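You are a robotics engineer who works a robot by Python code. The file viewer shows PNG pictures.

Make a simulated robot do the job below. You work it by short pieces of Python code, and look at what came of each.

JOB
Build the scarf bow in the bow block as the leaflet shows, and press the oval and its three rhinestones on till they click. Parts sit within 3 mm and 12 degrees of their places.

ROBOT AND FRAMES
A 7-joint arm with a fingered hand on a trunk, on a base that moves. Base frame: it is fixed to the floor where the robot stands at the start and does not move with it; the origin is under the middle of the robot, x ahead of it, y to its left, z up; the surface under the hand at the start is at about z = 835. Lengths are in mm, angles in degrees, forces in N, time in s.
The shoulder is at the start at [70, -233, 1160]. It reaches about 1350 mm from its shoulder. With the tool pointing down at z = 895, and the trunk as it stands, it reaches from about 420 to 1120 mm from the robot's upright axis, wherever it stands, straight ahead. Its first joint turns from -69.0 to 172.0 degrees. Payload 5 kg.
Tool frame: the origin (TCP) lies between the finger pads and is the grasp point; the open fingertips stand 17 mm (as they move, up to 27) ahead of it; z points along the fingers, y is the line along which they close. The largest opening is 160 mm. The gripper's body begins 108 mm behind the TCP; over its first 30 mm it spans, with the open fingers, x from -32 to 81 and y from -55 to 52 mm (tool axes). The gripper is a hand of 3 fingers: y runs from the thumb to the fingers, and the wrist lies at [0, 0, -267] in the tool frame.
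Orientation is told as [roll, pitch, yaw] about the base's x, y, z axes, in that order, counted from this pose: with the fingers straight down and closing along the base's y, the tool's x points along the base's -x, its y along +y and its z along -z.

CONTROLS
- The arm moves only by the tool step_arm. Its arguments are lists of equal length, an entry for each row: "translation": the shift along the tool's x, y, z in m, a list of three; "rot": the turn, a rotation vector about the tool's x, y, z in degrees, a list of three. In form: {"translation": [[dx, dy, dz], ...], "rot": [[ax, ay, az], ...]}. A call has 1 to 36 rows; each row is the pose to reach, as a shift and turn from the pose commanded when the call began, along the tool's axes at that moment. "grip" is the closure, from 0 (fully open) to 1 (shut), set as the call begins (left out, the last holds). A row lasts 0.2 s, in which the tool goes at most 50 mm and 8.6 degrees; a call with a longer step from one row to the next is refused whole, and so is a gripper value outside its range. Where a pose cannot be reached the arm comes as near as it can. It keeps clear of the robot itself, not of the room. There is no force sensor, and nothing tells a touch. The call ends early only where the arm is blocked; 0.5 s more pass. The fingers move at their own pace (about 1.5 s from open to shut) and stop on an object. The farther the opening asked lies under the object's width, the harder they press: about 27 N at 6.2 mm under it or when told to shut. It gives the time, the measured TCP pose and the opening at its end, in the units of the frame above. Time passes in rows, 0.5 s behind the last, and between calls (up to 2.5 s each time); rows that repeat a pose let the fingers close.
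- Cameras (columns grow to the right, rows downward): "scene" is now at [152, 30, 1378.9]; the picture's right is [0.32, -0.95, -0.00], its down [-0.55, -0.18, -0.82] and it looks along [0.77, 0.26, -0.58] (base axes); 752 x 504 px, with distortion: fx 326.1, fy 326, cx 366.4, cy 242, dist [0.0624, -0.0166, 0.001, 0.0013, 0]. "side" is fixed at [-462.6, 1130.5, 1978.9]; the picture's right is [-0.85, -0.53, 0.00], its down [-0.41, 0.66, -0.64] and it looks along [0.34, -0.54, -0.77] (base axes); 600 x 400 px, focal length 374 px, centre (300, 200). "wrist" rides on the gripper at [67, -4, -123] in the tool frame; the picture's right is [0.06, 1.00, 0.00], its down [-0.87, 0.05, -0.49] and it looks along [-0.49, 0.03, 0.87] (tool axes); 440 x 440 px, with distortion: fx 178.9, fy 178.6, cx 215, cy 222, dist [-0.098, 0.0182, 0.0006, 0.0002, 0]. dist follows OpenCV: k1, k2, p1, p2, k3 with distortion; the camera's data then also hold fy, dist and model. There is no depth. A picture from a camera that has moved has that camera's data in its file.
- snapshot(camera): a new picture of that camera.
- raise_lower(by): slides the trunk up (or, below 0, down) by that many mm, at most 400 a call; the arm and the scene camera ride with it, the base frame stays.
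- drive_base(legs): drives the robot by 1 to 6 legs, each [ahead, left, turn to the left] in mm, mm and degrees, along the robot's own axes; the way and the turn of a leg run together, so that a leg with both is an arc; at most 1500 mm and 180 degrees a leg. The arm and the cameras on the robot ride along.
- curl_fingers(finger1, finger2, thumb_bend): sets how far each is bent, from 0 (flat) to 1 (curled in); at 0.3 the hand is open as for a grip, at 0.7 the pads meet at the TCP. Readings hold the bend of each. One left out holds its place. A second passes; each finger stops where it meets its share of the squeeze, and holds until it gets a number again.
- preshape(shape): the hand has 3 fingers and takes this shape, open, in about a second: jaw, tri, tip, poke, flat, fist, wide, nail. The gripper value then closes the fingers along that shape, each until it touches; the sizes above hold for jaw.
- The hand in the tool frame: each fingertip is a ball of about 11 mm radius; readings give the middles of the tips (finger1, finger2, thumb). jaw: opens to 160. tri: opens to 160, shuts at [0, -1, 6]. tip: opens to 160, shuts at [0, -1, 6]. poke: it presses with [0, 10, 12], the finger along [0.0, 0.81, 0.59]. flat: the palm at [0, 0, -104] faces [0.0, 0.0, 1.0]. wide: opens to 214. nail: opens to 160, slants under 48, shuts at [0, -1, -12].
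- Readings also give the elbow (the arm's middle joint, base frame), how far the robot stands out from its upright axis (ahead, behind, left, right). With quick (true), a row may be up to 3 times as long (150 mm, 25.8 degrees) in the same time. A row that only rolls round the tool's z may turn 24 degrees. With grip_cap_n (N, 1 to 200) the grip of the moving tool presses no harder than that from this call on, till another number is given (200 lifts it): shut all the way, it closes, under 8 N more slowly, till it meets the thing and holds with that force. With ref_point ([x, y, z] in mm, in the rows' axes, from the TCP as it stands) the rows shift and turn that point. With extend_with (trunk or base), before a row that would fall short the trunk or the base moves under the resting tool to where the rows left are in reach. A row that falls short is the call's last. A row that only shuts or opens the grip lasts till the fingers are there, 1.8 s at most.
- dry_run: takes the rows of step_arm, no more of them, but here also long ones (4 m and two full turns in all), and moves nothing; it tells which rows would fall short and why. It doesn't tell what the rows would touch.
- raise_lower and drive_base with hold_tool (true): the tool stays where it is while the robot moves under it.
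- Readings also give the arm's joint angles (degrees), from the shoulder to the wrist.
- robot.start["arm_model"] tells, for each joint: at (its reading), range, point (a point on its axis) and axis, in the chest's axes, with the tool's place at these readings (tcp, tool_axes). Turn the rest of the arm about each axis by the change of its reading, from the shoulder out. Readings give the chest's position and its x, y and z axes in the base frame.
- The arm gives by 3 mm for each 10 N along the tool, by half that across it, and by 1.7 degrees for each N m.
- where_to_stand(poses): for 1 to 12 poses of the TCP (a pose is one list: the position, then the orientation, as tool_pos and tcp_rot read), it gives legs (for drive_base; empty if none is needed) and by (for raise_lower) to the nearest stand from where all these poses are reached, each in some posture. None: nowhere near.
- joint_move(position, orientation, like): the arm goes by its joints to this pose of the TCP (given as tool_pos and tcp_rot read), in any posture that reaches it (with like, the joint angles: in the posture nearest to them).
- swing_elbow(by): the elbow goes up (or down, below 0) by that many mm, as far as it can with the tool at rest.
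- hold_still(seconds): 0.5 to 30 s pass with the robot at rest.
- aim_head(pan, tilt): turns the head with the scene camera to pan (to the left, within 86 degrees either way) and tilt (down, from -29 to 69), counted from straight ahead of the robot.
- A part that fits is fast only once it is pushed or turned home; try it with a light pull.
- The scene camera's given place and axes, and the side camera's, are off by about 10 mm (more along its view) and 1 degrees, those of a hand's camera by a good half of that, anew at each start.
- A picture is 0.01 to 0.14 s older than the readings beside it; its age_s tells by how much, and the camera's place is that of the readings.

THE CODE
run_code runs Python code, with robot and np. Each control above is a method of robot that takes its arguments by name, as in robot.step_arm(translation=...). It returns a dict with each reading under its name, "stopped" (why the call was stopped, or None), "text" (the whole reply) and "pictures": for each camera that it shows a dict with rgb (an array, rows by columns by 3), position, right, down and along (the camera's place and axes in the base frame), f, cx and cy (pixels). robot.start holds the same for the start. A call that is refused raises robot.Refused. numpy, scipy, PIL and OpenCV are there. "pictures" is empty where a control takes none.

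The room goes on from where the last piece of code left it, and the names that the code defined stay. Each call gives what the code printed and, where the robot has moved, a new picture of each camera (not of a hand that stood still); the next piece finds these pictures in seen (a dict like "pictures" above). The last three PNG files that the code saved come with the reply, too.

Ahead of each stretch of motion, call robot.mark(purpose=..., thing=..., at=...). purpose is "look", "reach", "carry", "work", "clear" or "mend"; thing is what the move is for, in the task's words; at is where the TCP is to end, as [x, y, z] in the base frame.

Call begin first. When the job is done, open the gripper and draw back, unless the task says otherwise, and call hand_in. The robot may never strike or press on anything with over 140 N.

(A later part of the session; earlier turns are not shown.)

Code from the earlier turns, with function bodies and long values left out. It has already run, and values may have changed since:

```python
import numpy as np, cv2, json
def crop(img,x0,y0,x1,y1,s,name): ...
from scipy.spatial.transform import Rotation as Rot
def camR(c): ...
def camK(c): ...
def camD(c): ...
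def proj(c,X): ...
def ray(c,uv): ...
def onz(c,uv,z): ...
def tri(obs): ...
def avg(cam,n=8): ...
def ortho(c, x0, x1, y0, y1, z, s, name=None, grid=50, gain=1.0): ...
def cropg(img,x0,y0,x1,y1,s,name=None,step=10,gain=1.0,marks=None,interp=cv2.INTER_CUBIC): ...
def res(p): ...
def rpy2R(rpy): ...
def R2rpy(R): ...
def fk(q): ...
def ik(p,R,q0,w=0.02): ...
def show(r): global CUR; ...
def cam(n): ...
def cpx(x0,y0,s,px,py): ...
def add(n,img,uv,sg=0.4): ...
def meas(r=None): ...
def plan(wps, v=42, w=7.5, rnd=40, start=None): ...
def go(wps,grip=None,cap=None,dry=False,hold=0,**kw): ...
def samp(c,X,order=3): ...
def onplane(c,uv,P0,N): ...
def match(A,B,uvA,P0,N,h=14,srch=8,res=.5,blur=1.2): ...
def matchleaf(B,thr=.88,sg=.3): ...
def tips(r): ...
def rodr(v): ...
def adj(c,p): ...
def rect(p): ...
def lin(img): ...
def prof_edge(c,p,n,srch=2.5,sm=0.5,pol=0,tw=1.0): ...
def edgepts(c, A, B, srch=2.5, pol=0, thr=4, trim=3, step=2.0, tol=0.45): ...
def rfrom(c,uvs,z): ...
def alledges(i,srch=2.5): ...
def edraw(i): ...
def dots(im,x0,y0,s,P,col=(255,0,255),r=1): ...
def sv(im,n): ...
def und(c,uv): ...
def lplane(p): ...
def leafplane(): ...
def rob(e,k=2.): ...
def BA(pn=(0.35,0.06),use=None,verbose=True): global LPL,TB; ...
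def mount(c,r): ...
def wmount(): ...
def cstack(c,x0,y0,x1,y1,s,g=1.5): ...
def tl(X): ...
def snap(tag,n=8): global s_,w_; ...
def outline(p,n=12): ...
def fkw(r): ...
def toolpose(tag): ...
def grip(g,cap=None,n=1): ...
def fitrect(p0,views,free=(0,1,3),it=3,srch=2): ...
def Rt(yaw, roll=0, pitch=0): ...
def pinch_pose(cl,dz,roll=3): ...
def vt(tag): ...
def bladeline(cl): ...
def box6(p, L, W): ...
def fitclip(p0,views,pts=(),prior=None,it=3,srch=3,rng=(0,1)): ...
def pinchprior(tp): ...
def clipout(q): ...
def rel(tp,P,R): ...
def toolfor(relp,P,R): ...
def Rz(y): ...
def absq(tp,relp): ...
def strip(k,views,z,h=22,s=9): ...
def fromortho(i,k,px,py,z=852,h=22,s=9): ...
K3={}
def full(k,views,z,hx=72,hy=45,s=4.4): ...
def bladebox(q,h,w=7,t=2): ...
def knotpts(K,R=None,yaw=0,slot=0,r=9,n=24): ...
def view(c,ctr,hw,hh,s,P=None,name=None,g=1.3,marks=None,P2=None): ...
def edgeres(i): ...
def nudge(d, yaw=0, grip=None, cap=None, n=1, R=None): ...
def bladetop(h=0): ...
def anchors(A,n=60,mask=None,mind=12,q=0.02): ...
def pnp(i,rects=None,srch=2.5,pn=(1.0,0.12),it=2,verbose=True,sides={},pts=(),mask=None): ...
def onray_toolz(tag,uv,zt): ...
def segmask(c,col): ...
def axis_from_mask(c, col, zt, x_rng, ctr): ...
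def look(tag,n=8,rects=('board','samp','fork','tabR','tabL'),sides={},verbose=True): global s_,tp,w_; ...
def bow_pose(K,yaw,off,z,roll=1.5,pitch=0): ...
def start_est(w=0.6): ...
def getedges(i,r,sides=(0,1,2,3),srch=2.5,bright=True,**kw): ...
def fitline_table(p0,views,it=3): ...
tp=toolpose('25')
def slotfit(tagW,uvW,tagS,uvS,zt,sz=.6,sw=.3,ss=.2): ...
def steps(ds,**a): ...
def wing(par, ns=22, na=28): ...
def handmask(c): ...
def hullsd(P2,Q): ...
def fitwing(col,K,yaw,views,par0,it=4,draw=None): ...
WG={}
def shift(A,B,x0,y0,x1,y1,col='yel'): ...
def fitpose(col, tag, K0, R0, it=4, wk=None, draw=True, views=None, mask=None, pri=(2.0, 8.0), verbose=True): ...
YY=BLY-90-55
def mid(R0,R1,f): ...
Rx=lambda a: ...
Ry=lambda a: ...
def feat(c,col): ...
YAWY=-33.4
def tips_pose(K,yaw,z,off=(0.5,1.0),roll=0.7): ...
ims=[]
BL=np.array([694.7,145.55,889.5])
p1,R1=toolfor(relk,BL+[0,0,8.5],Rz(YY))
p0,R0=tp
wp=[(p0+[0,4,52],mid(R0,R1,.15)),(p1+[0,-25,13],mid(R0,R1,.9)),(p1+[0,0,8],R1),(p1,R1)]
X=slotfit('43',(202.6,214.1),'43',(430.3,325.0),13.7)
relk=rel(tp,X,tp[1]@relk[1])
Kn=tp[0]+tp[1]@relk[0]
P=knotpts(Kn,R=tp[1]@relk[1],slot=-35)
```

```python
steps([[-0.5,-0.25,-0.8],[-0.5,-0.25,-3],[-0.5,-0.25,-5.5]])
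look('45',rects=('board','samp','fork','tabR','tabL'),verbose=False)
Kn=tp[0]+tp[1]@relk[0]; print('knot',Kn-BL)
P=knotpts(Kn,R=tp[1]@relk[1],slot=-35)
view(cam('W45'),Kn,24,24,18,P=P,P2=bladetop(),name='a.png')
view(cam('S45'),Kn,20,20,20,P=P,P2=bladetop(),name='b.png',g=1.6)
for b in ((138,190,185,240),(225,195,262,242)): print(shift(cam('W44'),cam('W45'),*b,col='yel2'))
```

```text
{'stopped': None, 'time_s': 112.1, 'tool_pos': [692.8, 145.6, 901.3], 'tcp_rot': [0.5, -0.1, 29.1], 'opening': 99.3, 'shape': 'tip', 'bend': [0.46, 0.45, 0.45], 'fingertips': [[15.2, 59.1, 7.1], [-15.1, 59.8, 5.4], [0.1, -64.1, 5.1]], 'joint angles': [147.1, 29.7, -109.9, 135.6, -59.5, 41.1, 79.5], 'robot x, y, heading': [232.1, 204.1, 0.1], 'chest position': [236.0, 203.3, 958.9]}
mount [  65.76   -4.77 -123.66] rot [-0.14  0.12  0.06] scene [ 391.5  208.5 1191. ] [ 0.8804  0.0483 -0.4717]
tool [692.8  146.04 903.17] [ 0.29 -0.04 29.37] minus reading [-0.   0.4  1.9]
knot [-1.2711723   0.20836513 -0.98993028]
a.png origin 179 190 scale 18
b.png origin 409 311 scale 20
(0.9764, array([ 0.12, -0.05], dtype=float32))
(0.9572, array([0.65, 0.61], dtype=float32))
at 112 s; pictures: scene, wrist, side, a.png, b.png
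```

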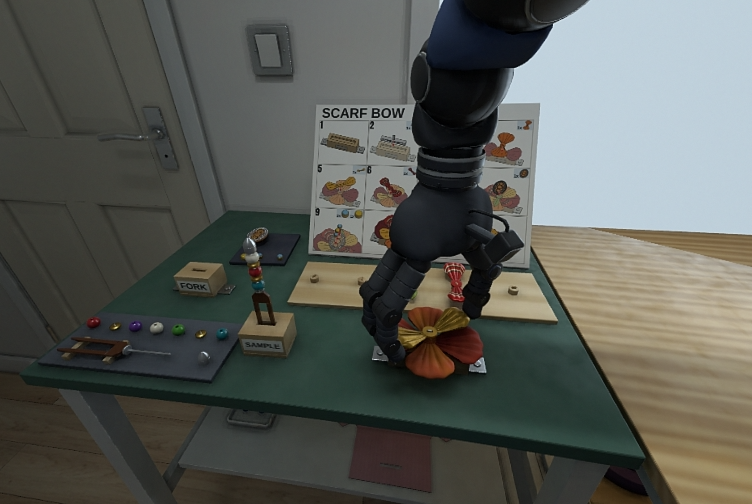

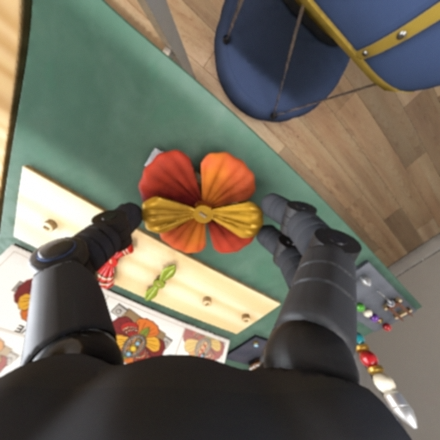

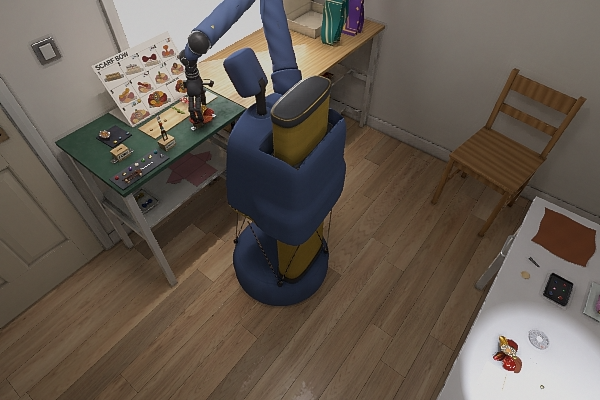

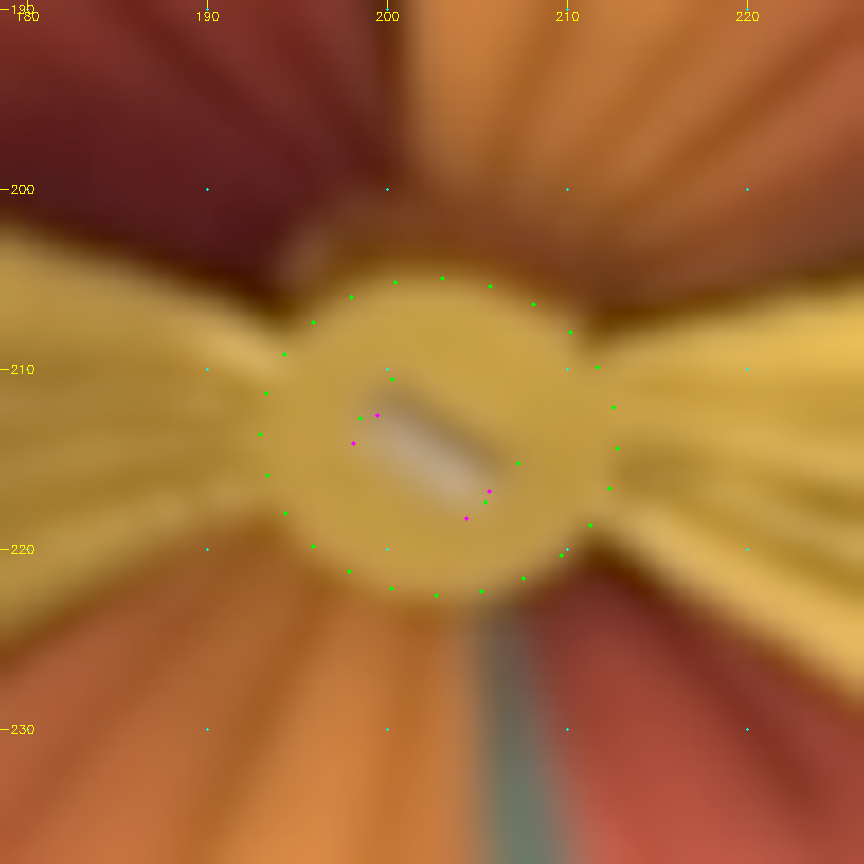

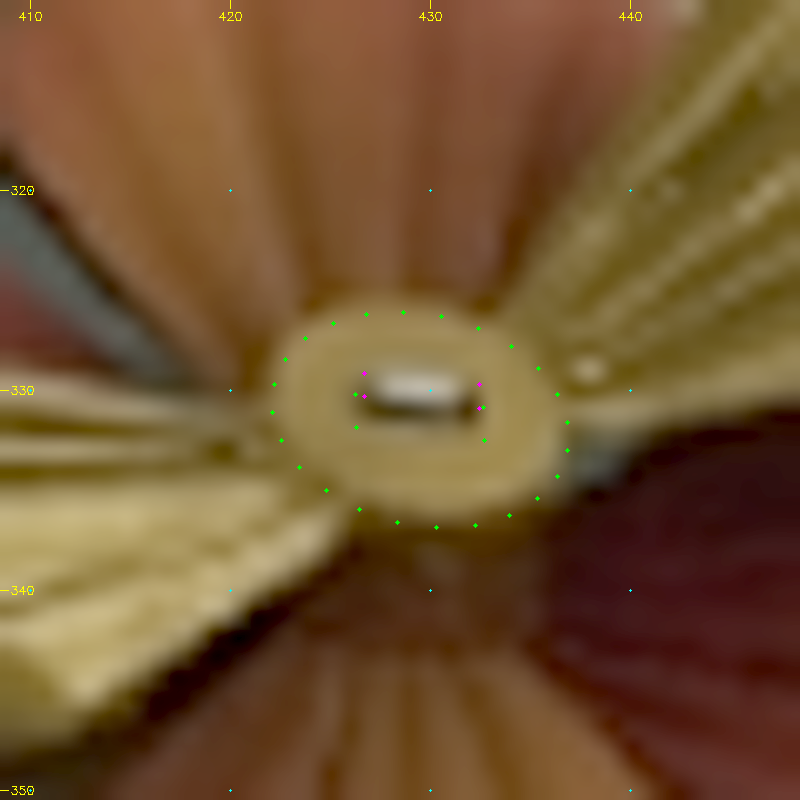

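```python
steps([[0.7,-0.1,-2.5],[0.7,-0.1,-5.5],[0.7,-0.1,-7.5]])
robot.mark(purpose='clear',thing='yellow bow',at=[694,146,896])
grip(0.26)
look('46',rects=('board','samp','fork','tabR','tabL'),verbose=False)
Ks=BL*[1,1,0]+[0,0,878.3]
P=knotpts(Ks,yaw=YY,slot=-35)
view(cam('W46'),Ks,70,60,7,P=P,P2=bladetop(),name='a.png')
view(cam('S46'),Ks,60,50,9,P=P,P2=bladetop(),name='b.png',g=1.6)
ims=[]
for i in ('S35','S39','S42','W29','W40','W43','W23','W22'):
    c=cam(i); u=proj(c,K3['str']).round().astype(int); print(i,u)
    x0=int(np.clip(u[0]-45,0,c['rgb'].shape[1]-90)); y0=int(np.clip(u[1]-45,0,c['rgb'].shape[0]-90))
    im=cropg(c,x0,y0,x0+90,y0+90,4,None,0,1.3); cv2.putText(im,i,(4,14),0,.5,(255,255,0),1); ims.append(im)
sv(np.vstack([np.hstack(ims[:4]),np.hstack(ims[4:])]),'c.png')
```

```text
{'stopped': None, 'time_s': 112.8, 'tool_pos': [695.0, 147.7, 895.1], 'tcp_rot': [0.5, 0.0, 29.1], 'opening': 99.3, 'shape': 'tip', 'bend': [0.46, 0.45, 0.45], 'fingertips': [[15.2, 59.1, 7.1], [-15.1, 59.8, 5.4], [0.1, -64.1, 5.1]], 'joint angles': [146.5, 29.6, -110.0, 135.9, -59.5, 40.3, 79.7], 'robot x, y, heading': [232.1, 204.1, 0.1], 'chest position': [236.1, 203.3, 958.9]}
{'stopped': None, 'time_s': 114.2, 'tool_pos': [695.1, 147.7, 895.3], 'tcp_rot': [0.5, -0.1, 29.1], 'opening': 117.8, 'shape': 'tip', 'bend': [0.41, 0.41, 0.41], 'fingertips': [[15.1, 68.2, 6.5], [-14.2, 69.0, 6.9], [-0.1, -71.5, 4.7]], 'joint angles': [146.5, 29.6, -110.0, 135.9, -59.5, 40.2, 79.7], 'robot x, y, heading': [232.1, 204.1, 0.1], 'chest position': [236.1, 203.3, 958.9]}
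mount [  68.56   -5.27 -124.07] rot [-0.16  0.1   0.01] scene [ 391.5  208.5 1191. ] [ 0.8804  0.0483 -0.4717]
tool [692.53 146.33 896.99] [ 3.200e-01 -2.000e-02  2.927e+01] minus reading [-2.6 -1.4  1.7]
a.png origin 132 153 scale 7
b.png origin 369 287 scale 9
S35 [457 283]
S39 [456 282]
S42 [455 283]
W29 [-60 209]
W40 [136 317]
W43 [115 257]
W23 [300 218]
W22 [170 251]
at 114 s; pictures: scene, wrist, side, a.png, b.png, c.png
```

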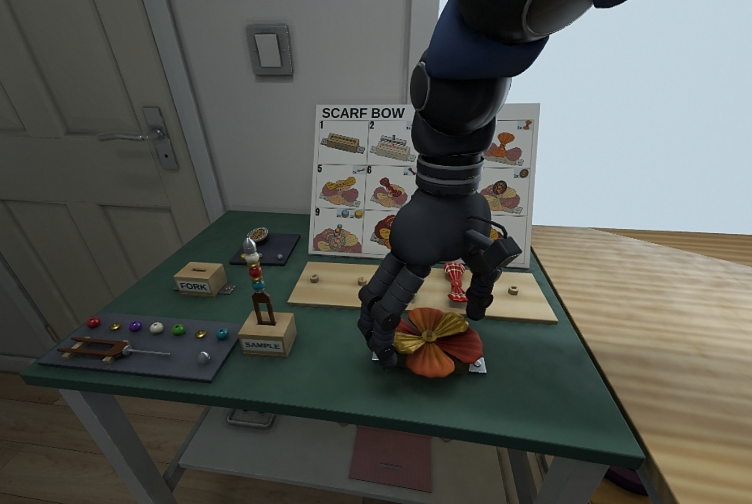

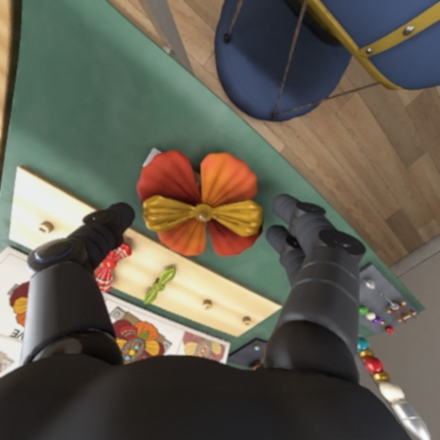

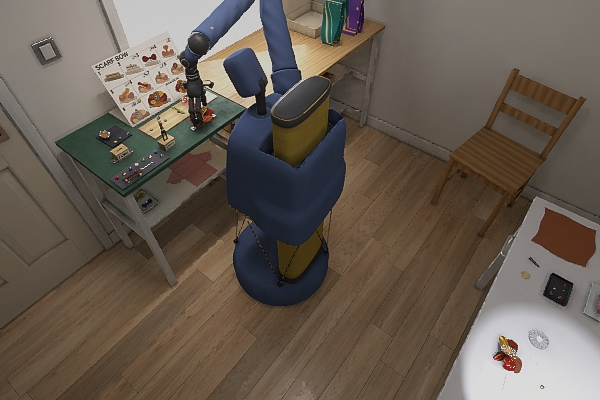

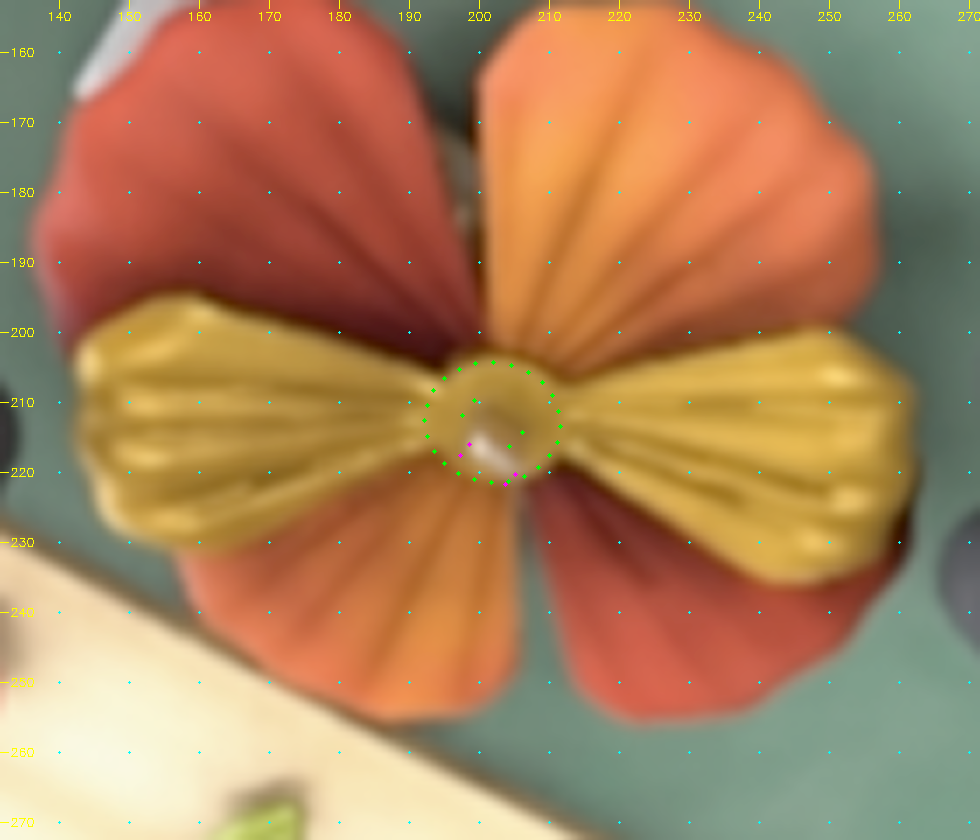

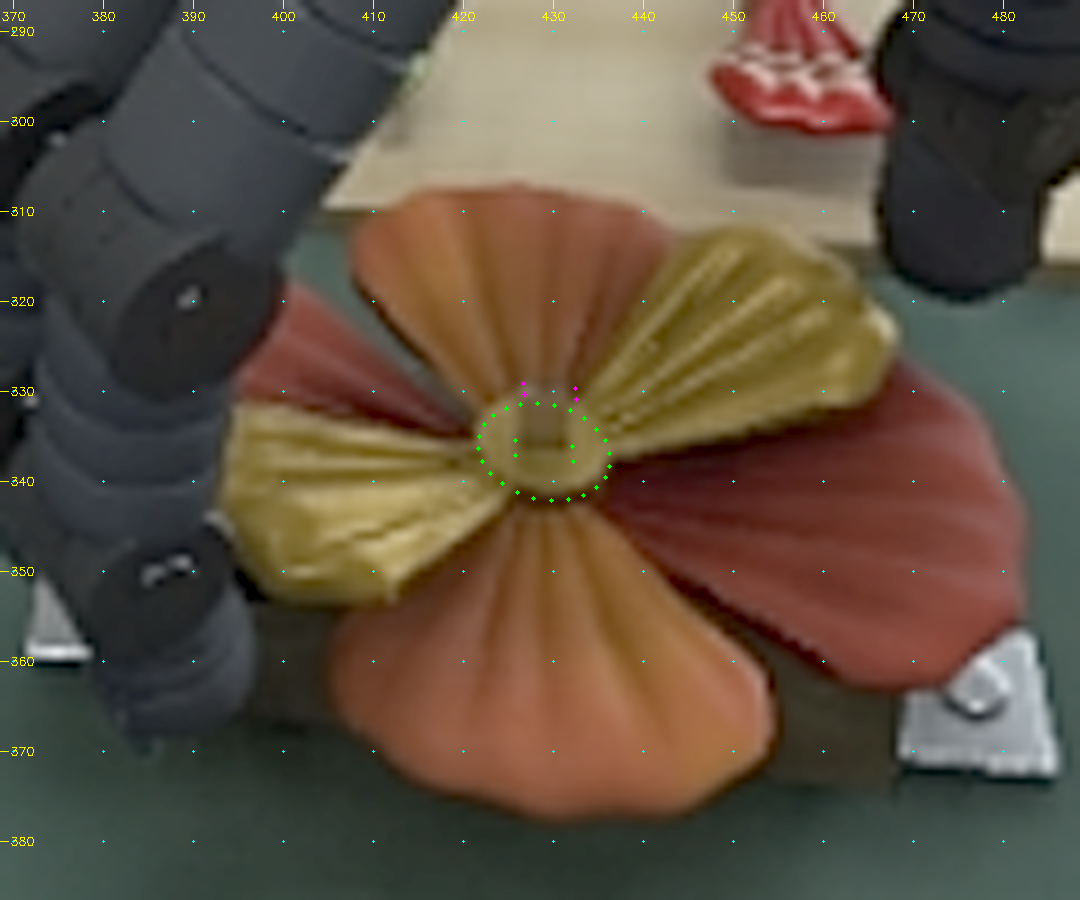

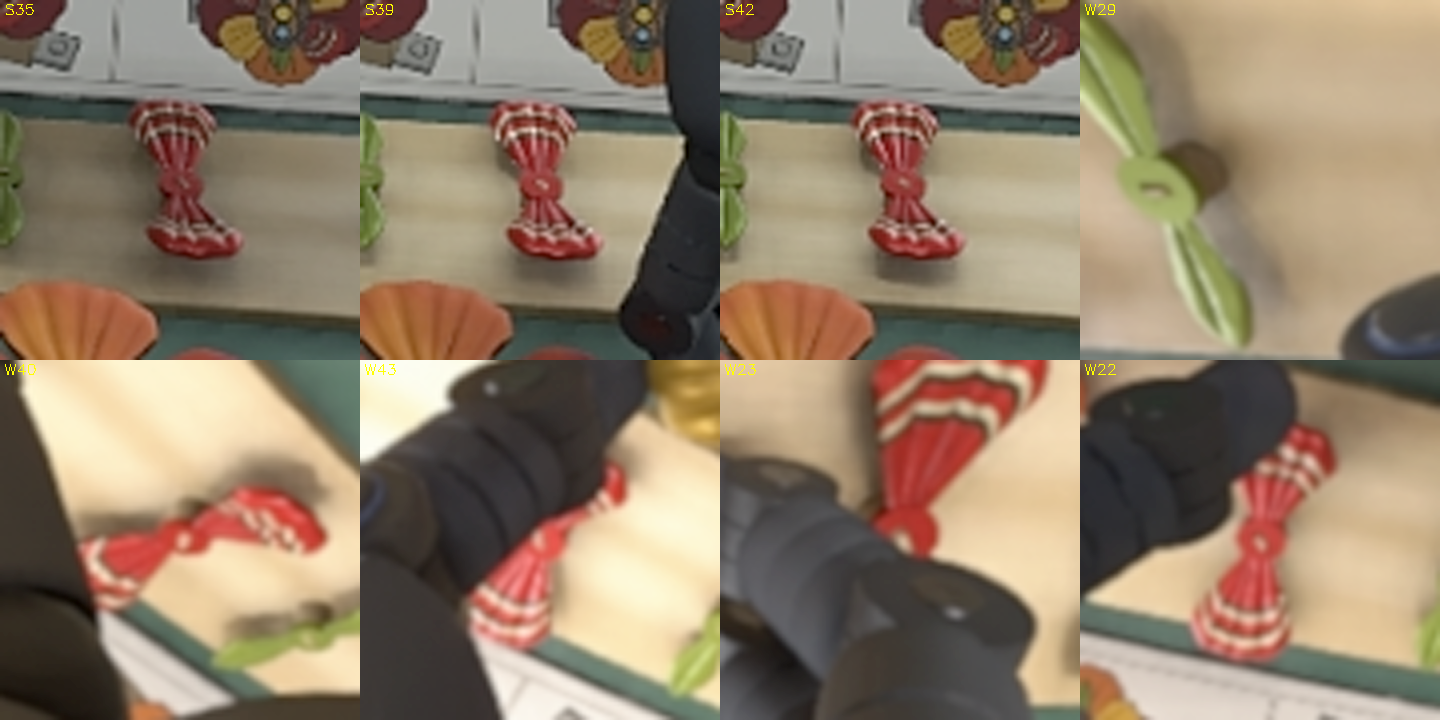

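```python
p1,R1=tips_pose(K3['str'],85.9,872.,off=(0.3,0.0)); p0,R0=start_est()
robot.mark(purpose='reach',thing='striped bow',at=np.round(p1).tolist())
wp=[(p0+[0,0,28],mid(R0,R1,.03)),(np.array([805,96,921.]),mid(R0,R1,.8)),(p1+[0,0,22],R1),(p1,R1)]
tr,ro=plan(wp,start=(p0,R0),v=32,w=7.5,rnd=14); r=robot.dry_run(translation=tr,rot=ro); print(len(tr),r['text'][:100])
for t_,r_ in zip(tr,ro):
    R=R0@Rot.from_rotvec(np.radians(r_)).as_matrix(); P_=p0+R0@np.array(t_)*1000; print(np.round(P_),np.round(R2rpy(R)),'f',np.round(P_+R@[15,70,6.5]),np.round(P_+R@[-15,70,6.5]),np.round(P_+R@[0,-72,5]))
if 'every row' in r['text']:
    go(wp,start=(p0,R0),v=32,w=7.5,rnd=14)
    look('47',rects=('board','samp','fork','tabR','tabL'))
    V=vt('47'); print(np.round((V-K3['str'])@Rz(-4.1),1))
    view(cam('W47'),K3['str'],100,50,6,P=knotpts(K3['str'],yaw=-4.1,slot=35),name='a.png',g=1.2)
    view(cam('S47'),BL+[40,-20,-10],75,65,7,P=knotpts(Ks,yaw=YY,slot=-35),P2=bladetop(),name='b.png',g=1.6)
```

```text
12 every row is in reach
fingertips at the last pose, as now bent (base frame): [[768.0, 73.0, 863.0], 
[693. 147. 903.] [ 0. -0. 30.] f [646. 200. 897.] [672. 215. 897.] [729.  84. 897.]
[695. 146. 919.] [ 0. -0. 31.] f [646. 198. 913.] [671. 214. 913.] [732.  84. 914.]
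[708. 140. 924.] [ 0.  0. 37.] f [654. 187. 918.] [678. 205. 918.] [751.  82. 919.]
[726. 132. 924.] [ 0.  0. 44.] f [667. 172. 918.] [689. 193. 918.] [776.  80. 918.]
[744. 124. 923.] [ 0.  0. 51.] f [680. 156. 917.] [699. 180. 917.] [800.  78. 918.]
[762. 115. 922.] [ 1.  0. 58.] f [695. 140. 917.] [711. 166. 917.] [823.  77. 917.]
[780. 107. 922.] [ 1.  0. 65.] f [710. 124. 916.] [723. 151. 916.] [845.  77. 916.]
[798.  99. 921.] [ 1.  0. 72.] f [727. 107. 915.] [736. 135. 915.] [866.  77. 915.]
[817.  91. 911.] [ 1.  0. 79.] f [746.  90. 905.] [751. 120. 905.] [888.  77. 905.]
[835.  84. 894.] [ 1.  0. 85.] f [763.  76. 888.] [766. 106. 888.] [906.  78. 888.]
[838.  83. 878.] [ 1.  0. 86.] f [767.  73. 872.] [769. 103. 872.] [909.  78. 872.]
[838.  83. 872.] [ 1.  0. 86.] f [767.  73. 866.] [769. 103. 866.] [909.  78. 866.]
12 rows
{'stopped': None, 'time_s': 116.9, 'tool_pos': [838.2, 81.3, 870.4], 'tcp_rot': [1.1, -0.1, 85.5], 'opening': 118.7, 'shape': 'tip', 'bend': [0.41, 0.41, 0.41], 'fingertips': [[15.1, 68.2, 6.5], [-14.2, 69.0, 6.9], [-0.1, -71.2, 5.1]], 'joint angles': [144.3, 29.7, -125.3, 122.3, -61.5, 37.1, 1.6], 'robot x, y, heading': [232.1, 204.1, 0.1], 'chest position': [237.8, 203.2, 959.6]}
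mount [  67.46   -4.47 -123.03] rot [-0.04  0.14 -0.03] scene [ 392.3  208.3 1191.9] [ 0.8801  0.0484 -0.4723]
W47 dp [ 1.04 -0.09  0.38 -0.03  0.07 -0.14] cost 13.8 edges [('board', 0, 59), ('board', 1, 60), ('board', 2, 57), ('board', 3, 28), ('tabR', 0, 15), ('tabR', 1, 16), ('tabR', 2, 15)] pts 0
tool [837.43  80.44 870.76] [ 0.99 -0.1  85.56] minus reading [-0.8 -0.9  0.4]
[[-68.8 -17.2   9. ]
 [-69.9  12.4   8.8]
 [ 72.8  -4.    7.4]]
a.png origin 103 166 scale 6
b.png origin 365 250 scale 7
at 117 s; pictures: scene, wrist, side, a.png, b.png
```

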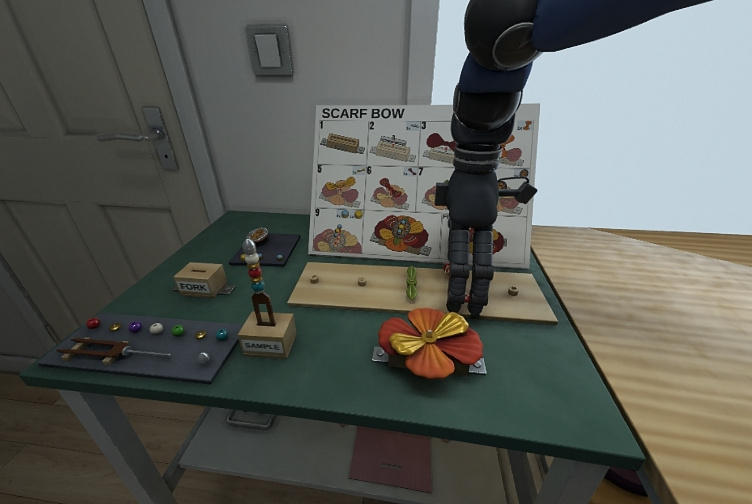

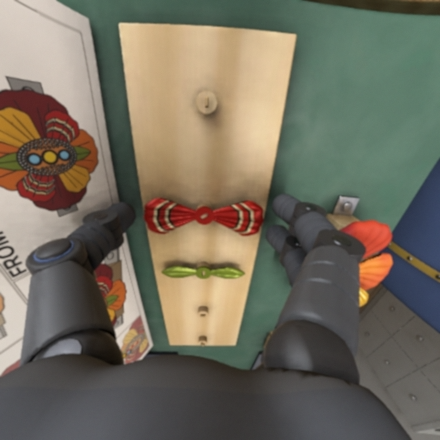

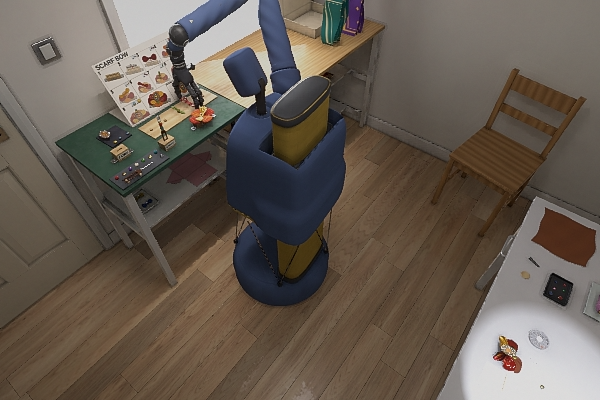

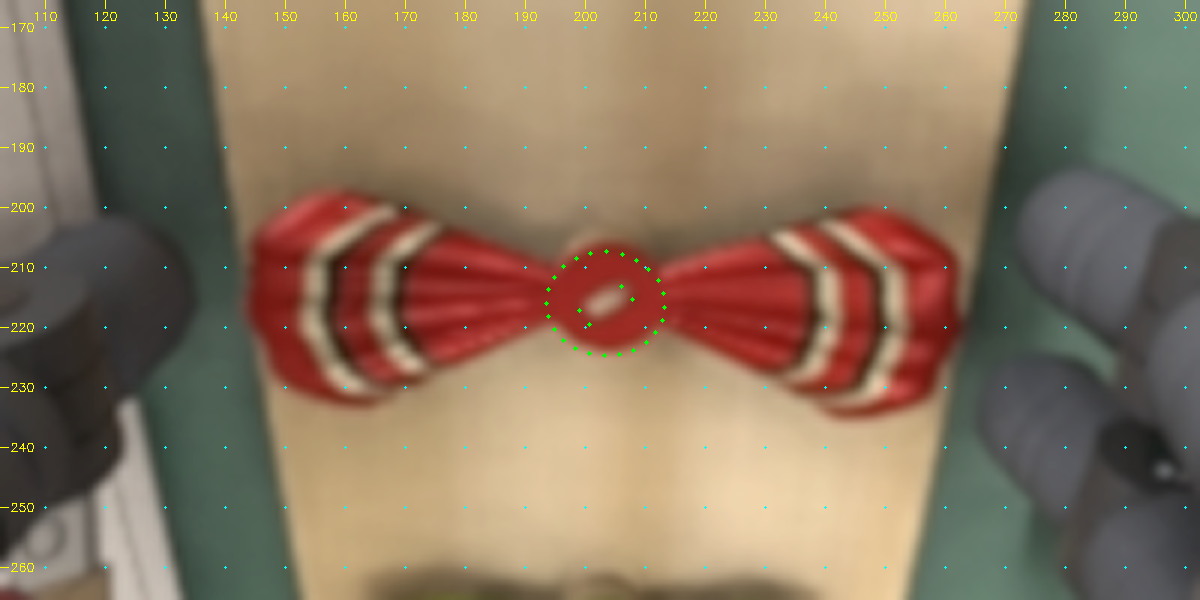

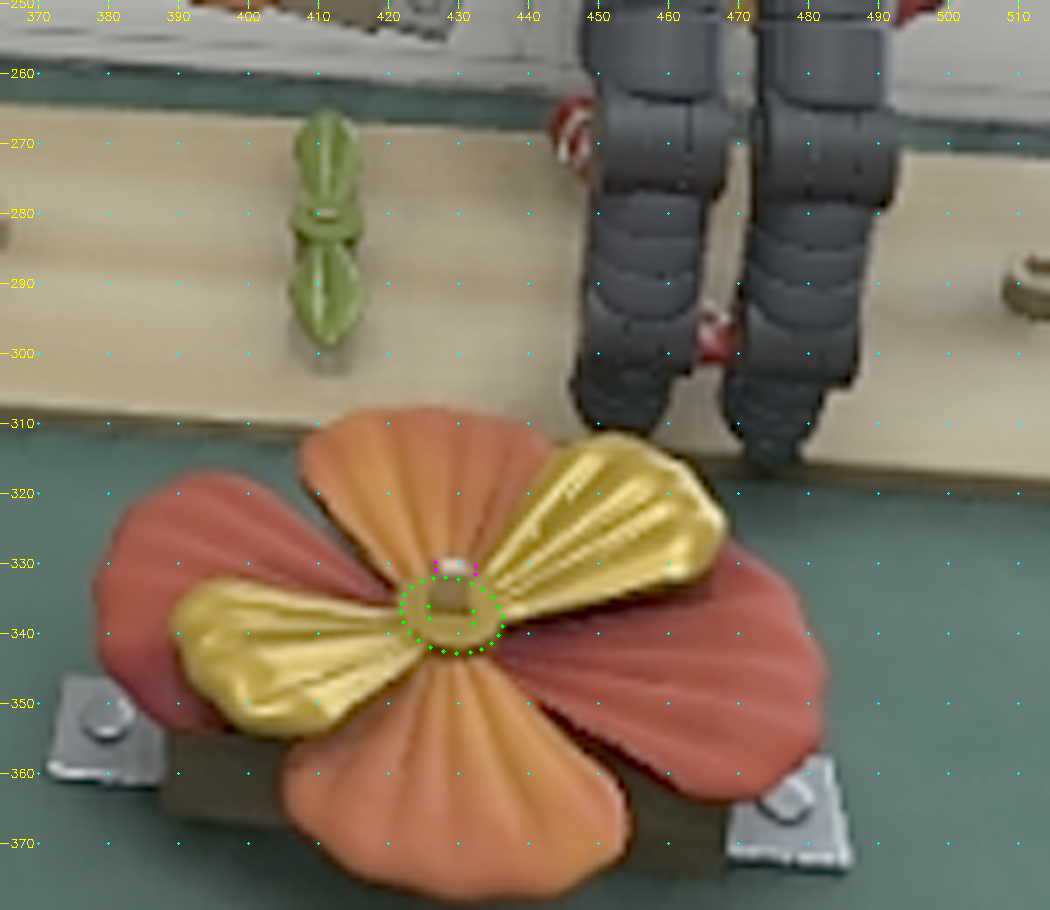

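```python
print(onray_toolz('47',(203.5,214.9),14.2))
print(tri([(cam('W47'),(203.5,215.2)),(cam('S42'),proj(cam('S42'),K3['str']))]))
par,im1=fitwing('str',K3['str']+[0,-0.4,0],-4.1,['W47','W40','S42','S39','W22','W23'],WG['str'][:16],it=4,draw=['W47','W40','S42'])
pg,im2=fitwing('grn',K3['grn'],-4.1,['W47','W40','S47','S39','W29','W43','W46','W38'],WG['grn'][:16],it=4,draw=['W47','W29','S47'])
sv(cv2.resize(np.vstack([im1,im2]),None,fx=1.25,fy=1.25),'a.png')
```

```text
[-1.07521362 -0.03504034 14.2       ]
(array([837.60573633,  82.55743569, 856.09937553]), [array([-0.3,  0.4]), array([0.2, 0.2])])
str L 53.0 dyaw 0.22 cost 88.2 n 322
 r [ 8.  19.3 30.5 38.6 44.9 49.9] 
 w [ 4.4  7.4 14.9 17.9 15.5 12.3] 
 t [1.8 1.7 1.6 1.7 6.  4.3] 
 h [-3.6 -1.6  0.7  2.5  4.1  5.4  6.2]
grn L 46.8 dyaw 0.69 cost 101.9 n 301
 r [ 8.  17.7 27.4 34.4 39.8 44.1] 
 w [3.3 6.7 8.3 7.3 5.4 3.1] 
 t [0.9 1.7 2.6 3.7 2.7 1.5] 
 h [-3.  -2.7 -2.4 -2.1 -1.8 -1.6 -1.5]
at 117 s; pictures: a.png
```

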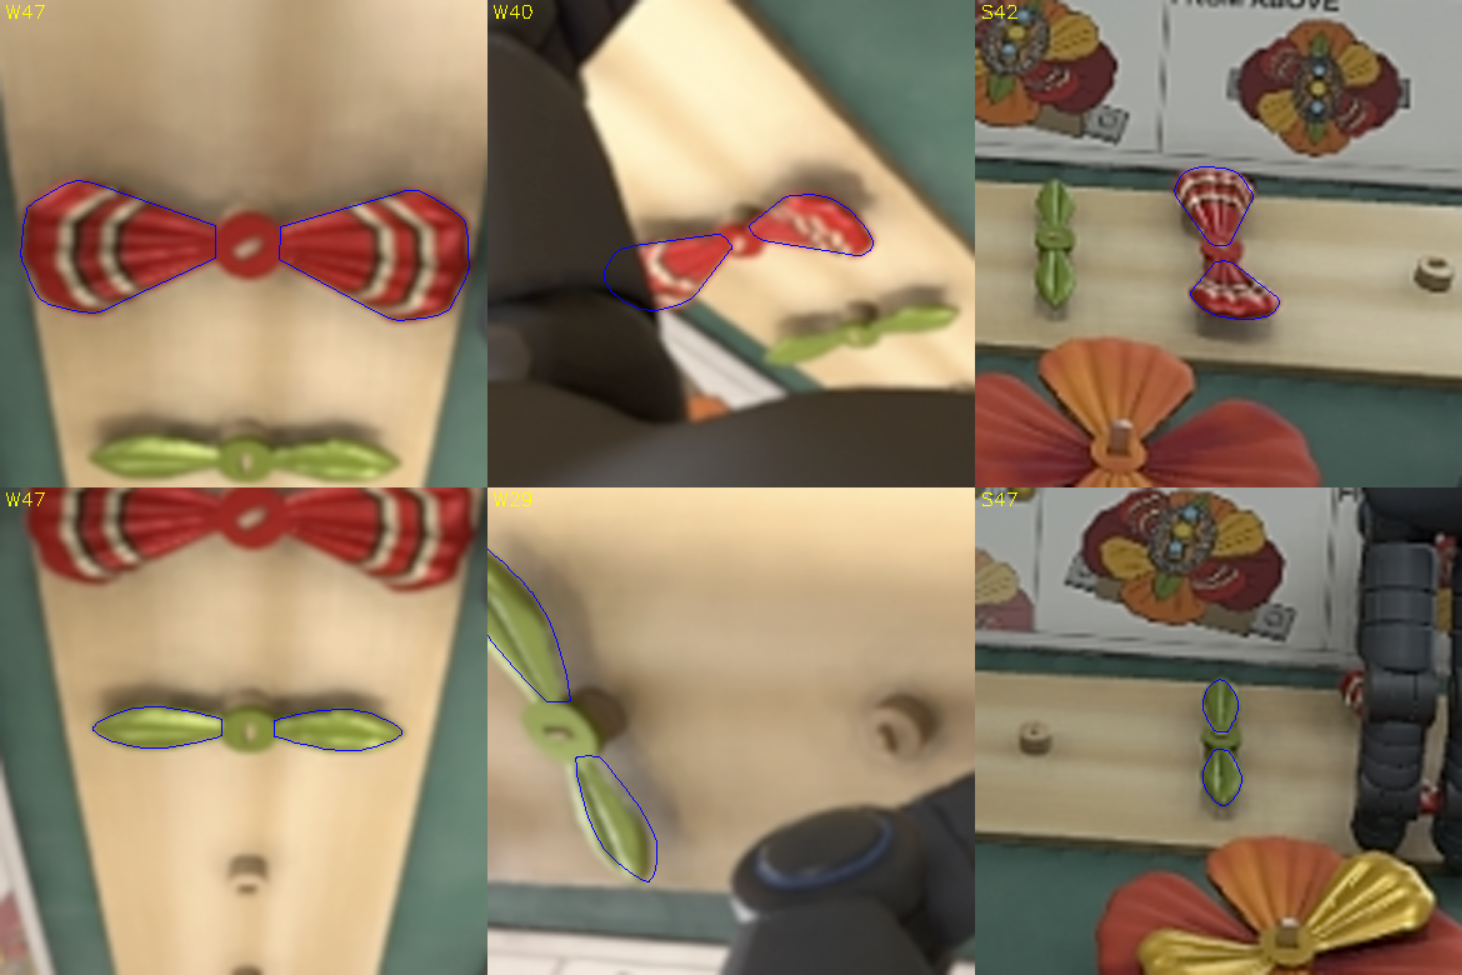

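```python
WG['str']=par.copy(); WG['grn']=pg.copy()
KS=np.array([837.55,82.2,856.55])
p1,R1=tips_pose(KS,85.9,867.0,off=(0.2,-0.5),roll=0.45); print(p1-tp[0])
go([(p1,R1)],start=tp,v=5)
look('48',rects=('board','samp','fork','tabR','tabL'),verbose=False)
V=vt('48'); print(np.round((V-KS)@Rz(-4.1),1))
view(cam('W48'),KS,100,50,6,P=knotpts(KS,yaw=-4.1,slot=35),name='a.png',g=1.2)
ok=abs(V[:,2].mean()-KS[2]-4.7)<1.3 and abs(((V-KS)@Rz(-4.1))[:,1]@[.25,.25,.5])<1.6
print(ok)
if ok:
    grip(1.0,3)
    look('49',rects=('board','samp','fork','tabR','tabL'),verbose=False)
    V=vt('49'); print(np.round((V-KS)@Rz(-4.1),1))
    view(cam('W49'),KS,100,50,6,P=knotpts(KS,yaw=-4.1,slot=35),name='b.png',g=1.2)
```

```text
[-0.31891048  1.99451151 -3.75616504]
3 rows
{'stopped': None, 'time_s': 117.9, 'tool_pos': [837.0, 85.9, 866.3], 'tcp_rot': [0.5, 0.2, 85.9], 'opening': 118.7, 'shape': 'tip', 'bend': [0.41, 0.41, 0.41], 'fingertips': [[15.1, 68.2, 6.5], [-14.2, 69.0, 6.9], [-0.1, -71.2, 5.1]], 'joint angles': [144.0, 29.2, -125.0, 122.7, -61.4, 36.2, 2.0], 'robot x, y, heading': [232.2, 204.1, 0.1], 'chest position': [237.8, 203.2, 959.6]}
mount [  68.16   -3.68 -123.  ] rot [-0.03  0.1   0.03] scene [ 392.2  208.3 1191.9] [ 0.8801  0.0484 -0.4723]
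tool [836.28  84.36 866.54] [ 0.4   0.24 85.99] minus reading [-0.7 -1.5  0.2]
[[-70.2 -13.1   4.2]
 [-71.4  16.5   3.8]
 [ 71.3   1.1   3.9]]
a.png origin 102 164 scale 6
True
{'stopped': None, 'time_s': 119.4, 'tool_pos': [837.0, 86.0, 866.4], 'tcp_rot': [0.5, 0.2, 86.0], 'opening': 100.5, 'shape': 'tip', 'bend': [0.45, 0.45, 0.45], 'fingertips': [[15.0, 59.4, 6.1], [-15.5, 60.3, 5.8], [0.3, -64.0, 4.7]], 'joint angles': [144.0, 29.3, -125.0, 122.7, -61.4, 36.2, 2.0], 'robot x, y, heading': [232.1, 204.1, 0.1], 'chest position': [237.7, 203.3, 959.6]}
mount [  68.27   -3.57 -123.  ] rot [-0.02  0.15 -0.05] scene [ 392.2  208.3 1191.9] [ 0.8802  0.0484 -0.4722]
tool [836.28  84.42 866.65] [ 0.4   0.24 86.  ] minus reading [-0.7 -1.6  0.3]
[[-61.4 -12.9   4.6]
 [-62.7  17.9   5. ]
 [ 64.1   0.8   4.5]]
b.png origin 102 164 scale 6
at 119 s; pictures: scene, wrist, side, a.png, b.png
```

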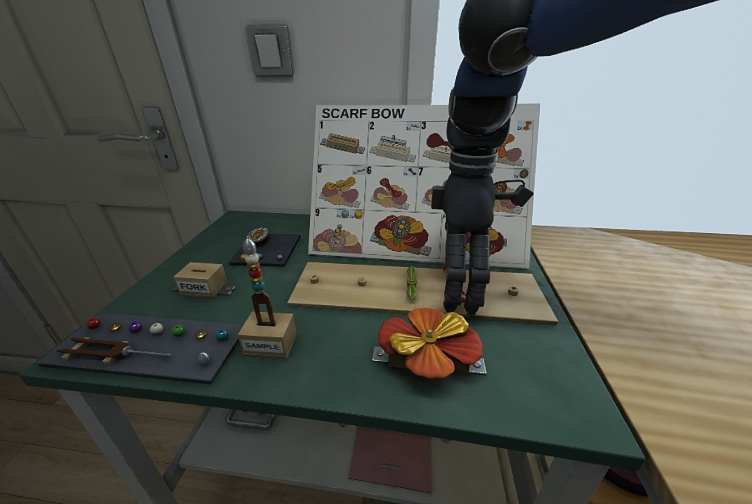

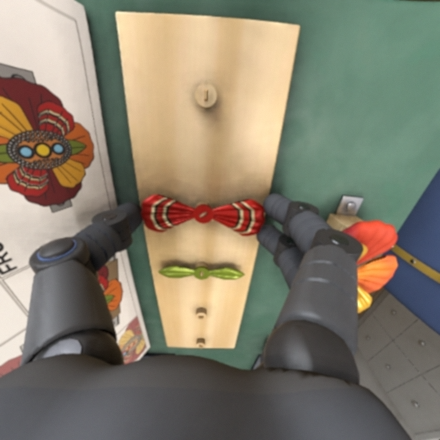

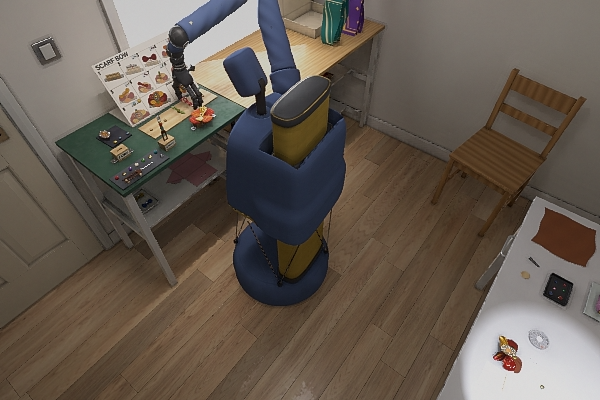

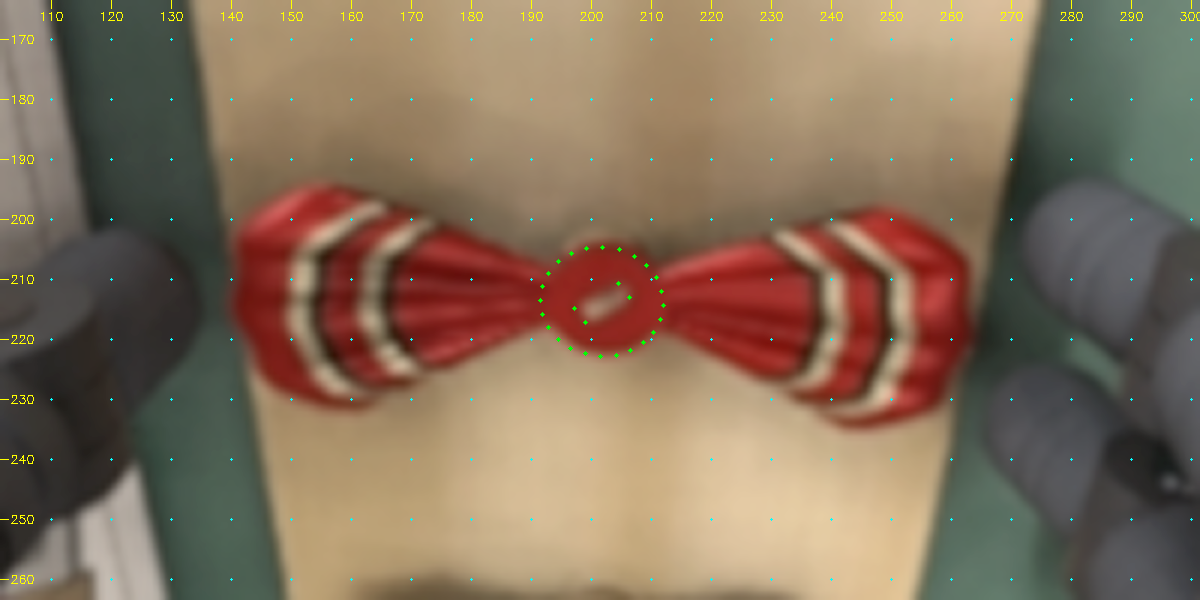

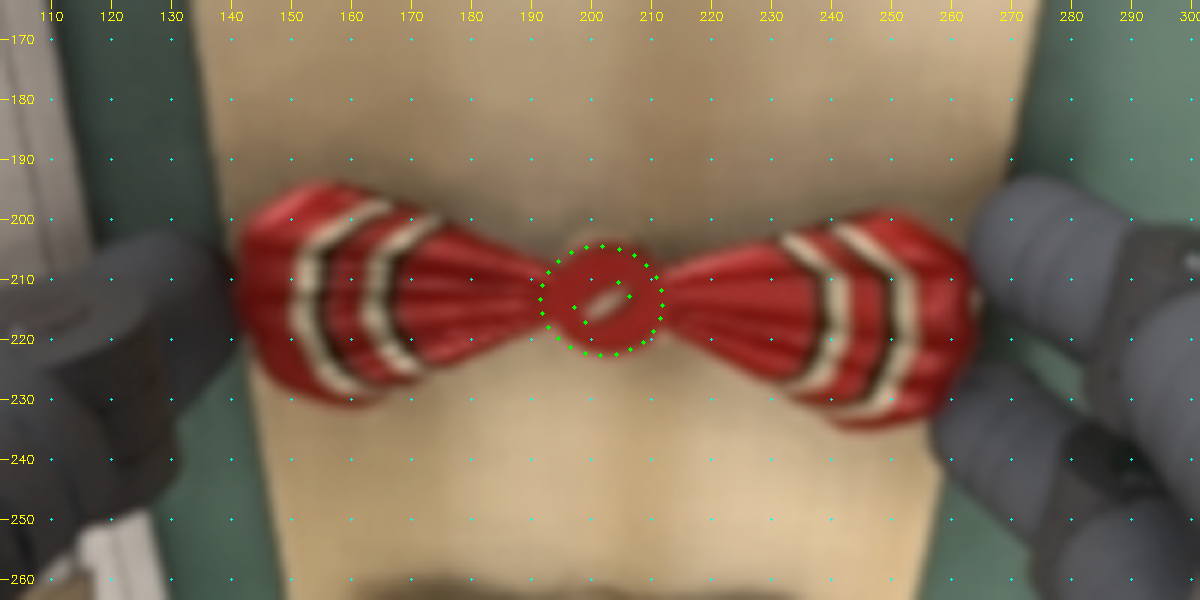

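```python
robot.mark(purpose='carry',thing='striped bow',at=[695,146,907])
steps([[0,0,1.5],[0,0,5],[0,0,9]])
look('50',rects=('board','samp','fork','tabR','tabL'),verbose=False)
sv(np.vstack([cropg(cam('W'+t),120,185,290,250,7,None,10,1.4) for t in('49','50')]),'a.png')
for b in ((138,190,185,240),(225,195,262,242)): print(shift(cam('W49'),cam('W50'),*b,col='str'))
K0,R0_=fitpose('str','49',KS,Rz(-4.1),views=['W49'],draw=False,pri=(1,4))
t49=toolpose('49'); relk=rel(t49,KS,Rz(-4.1)); Kn=tp[0]+tp[1]@relk[0]
K_,R_=fitpose('str','50',Kn,tp[1]@relk[1],views=['W50'],draw=False,pri=(1,4)); print(Kn)
```

```text
{'stopped': None, 'time_s': 120.5, 'tool_pos': [838.5, 83.5, 874.3], 'tcp_rot': [0.5, 0.2, 86.0], 'opening': 99.3, 'shape': 'tip', 'bend': [0.45, 0.46, 0.45], 'fingertips': [[15.0, 59.4, 6.1], [-15.8, 59.0, 6.5], [0.1, -62.7, 5.0]], 'joint angles': [145.2, 29.1, -125.5, 122.2, -61.3, 37.4, 1.4], 'robot x, y, heading': [232.1, 204.1, 0.1], 'chest position': [236.6, 203.5, 958.6]}
mount [  67.77   -3.63 -124.1 ] rot [-0.06  0.13  0.01] scene [ 392.   208.3 1190.5] [ 0.8802  0.0484 -0.4721]
tool [837.34  83.15 875.7 ] [ 0.42  0.16 86.03] minus reading [-1.2 -0.3  1.4]
(0.991, array([0.22, 0.14], dtype=float32))
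(0.9946, array([0.31, 0.11], dtype=float32))
str 49 K [836.84  82.9  856.04] roll,pitch,yaw [ 0.7  3.  -3.1] cost 42.9 [('W49', 69), ('W49', 51)]
str 50 K [837.71  81.77 865.19] roll,pitch,yaw [ 0.2  2.3 -3.2] cost 37.8 [('W50', 60), ('W50', 50)]
[838.60704942  80.94466098 865.58963224]
at 121 s; pictures: scene, wrist, side, a.png
```

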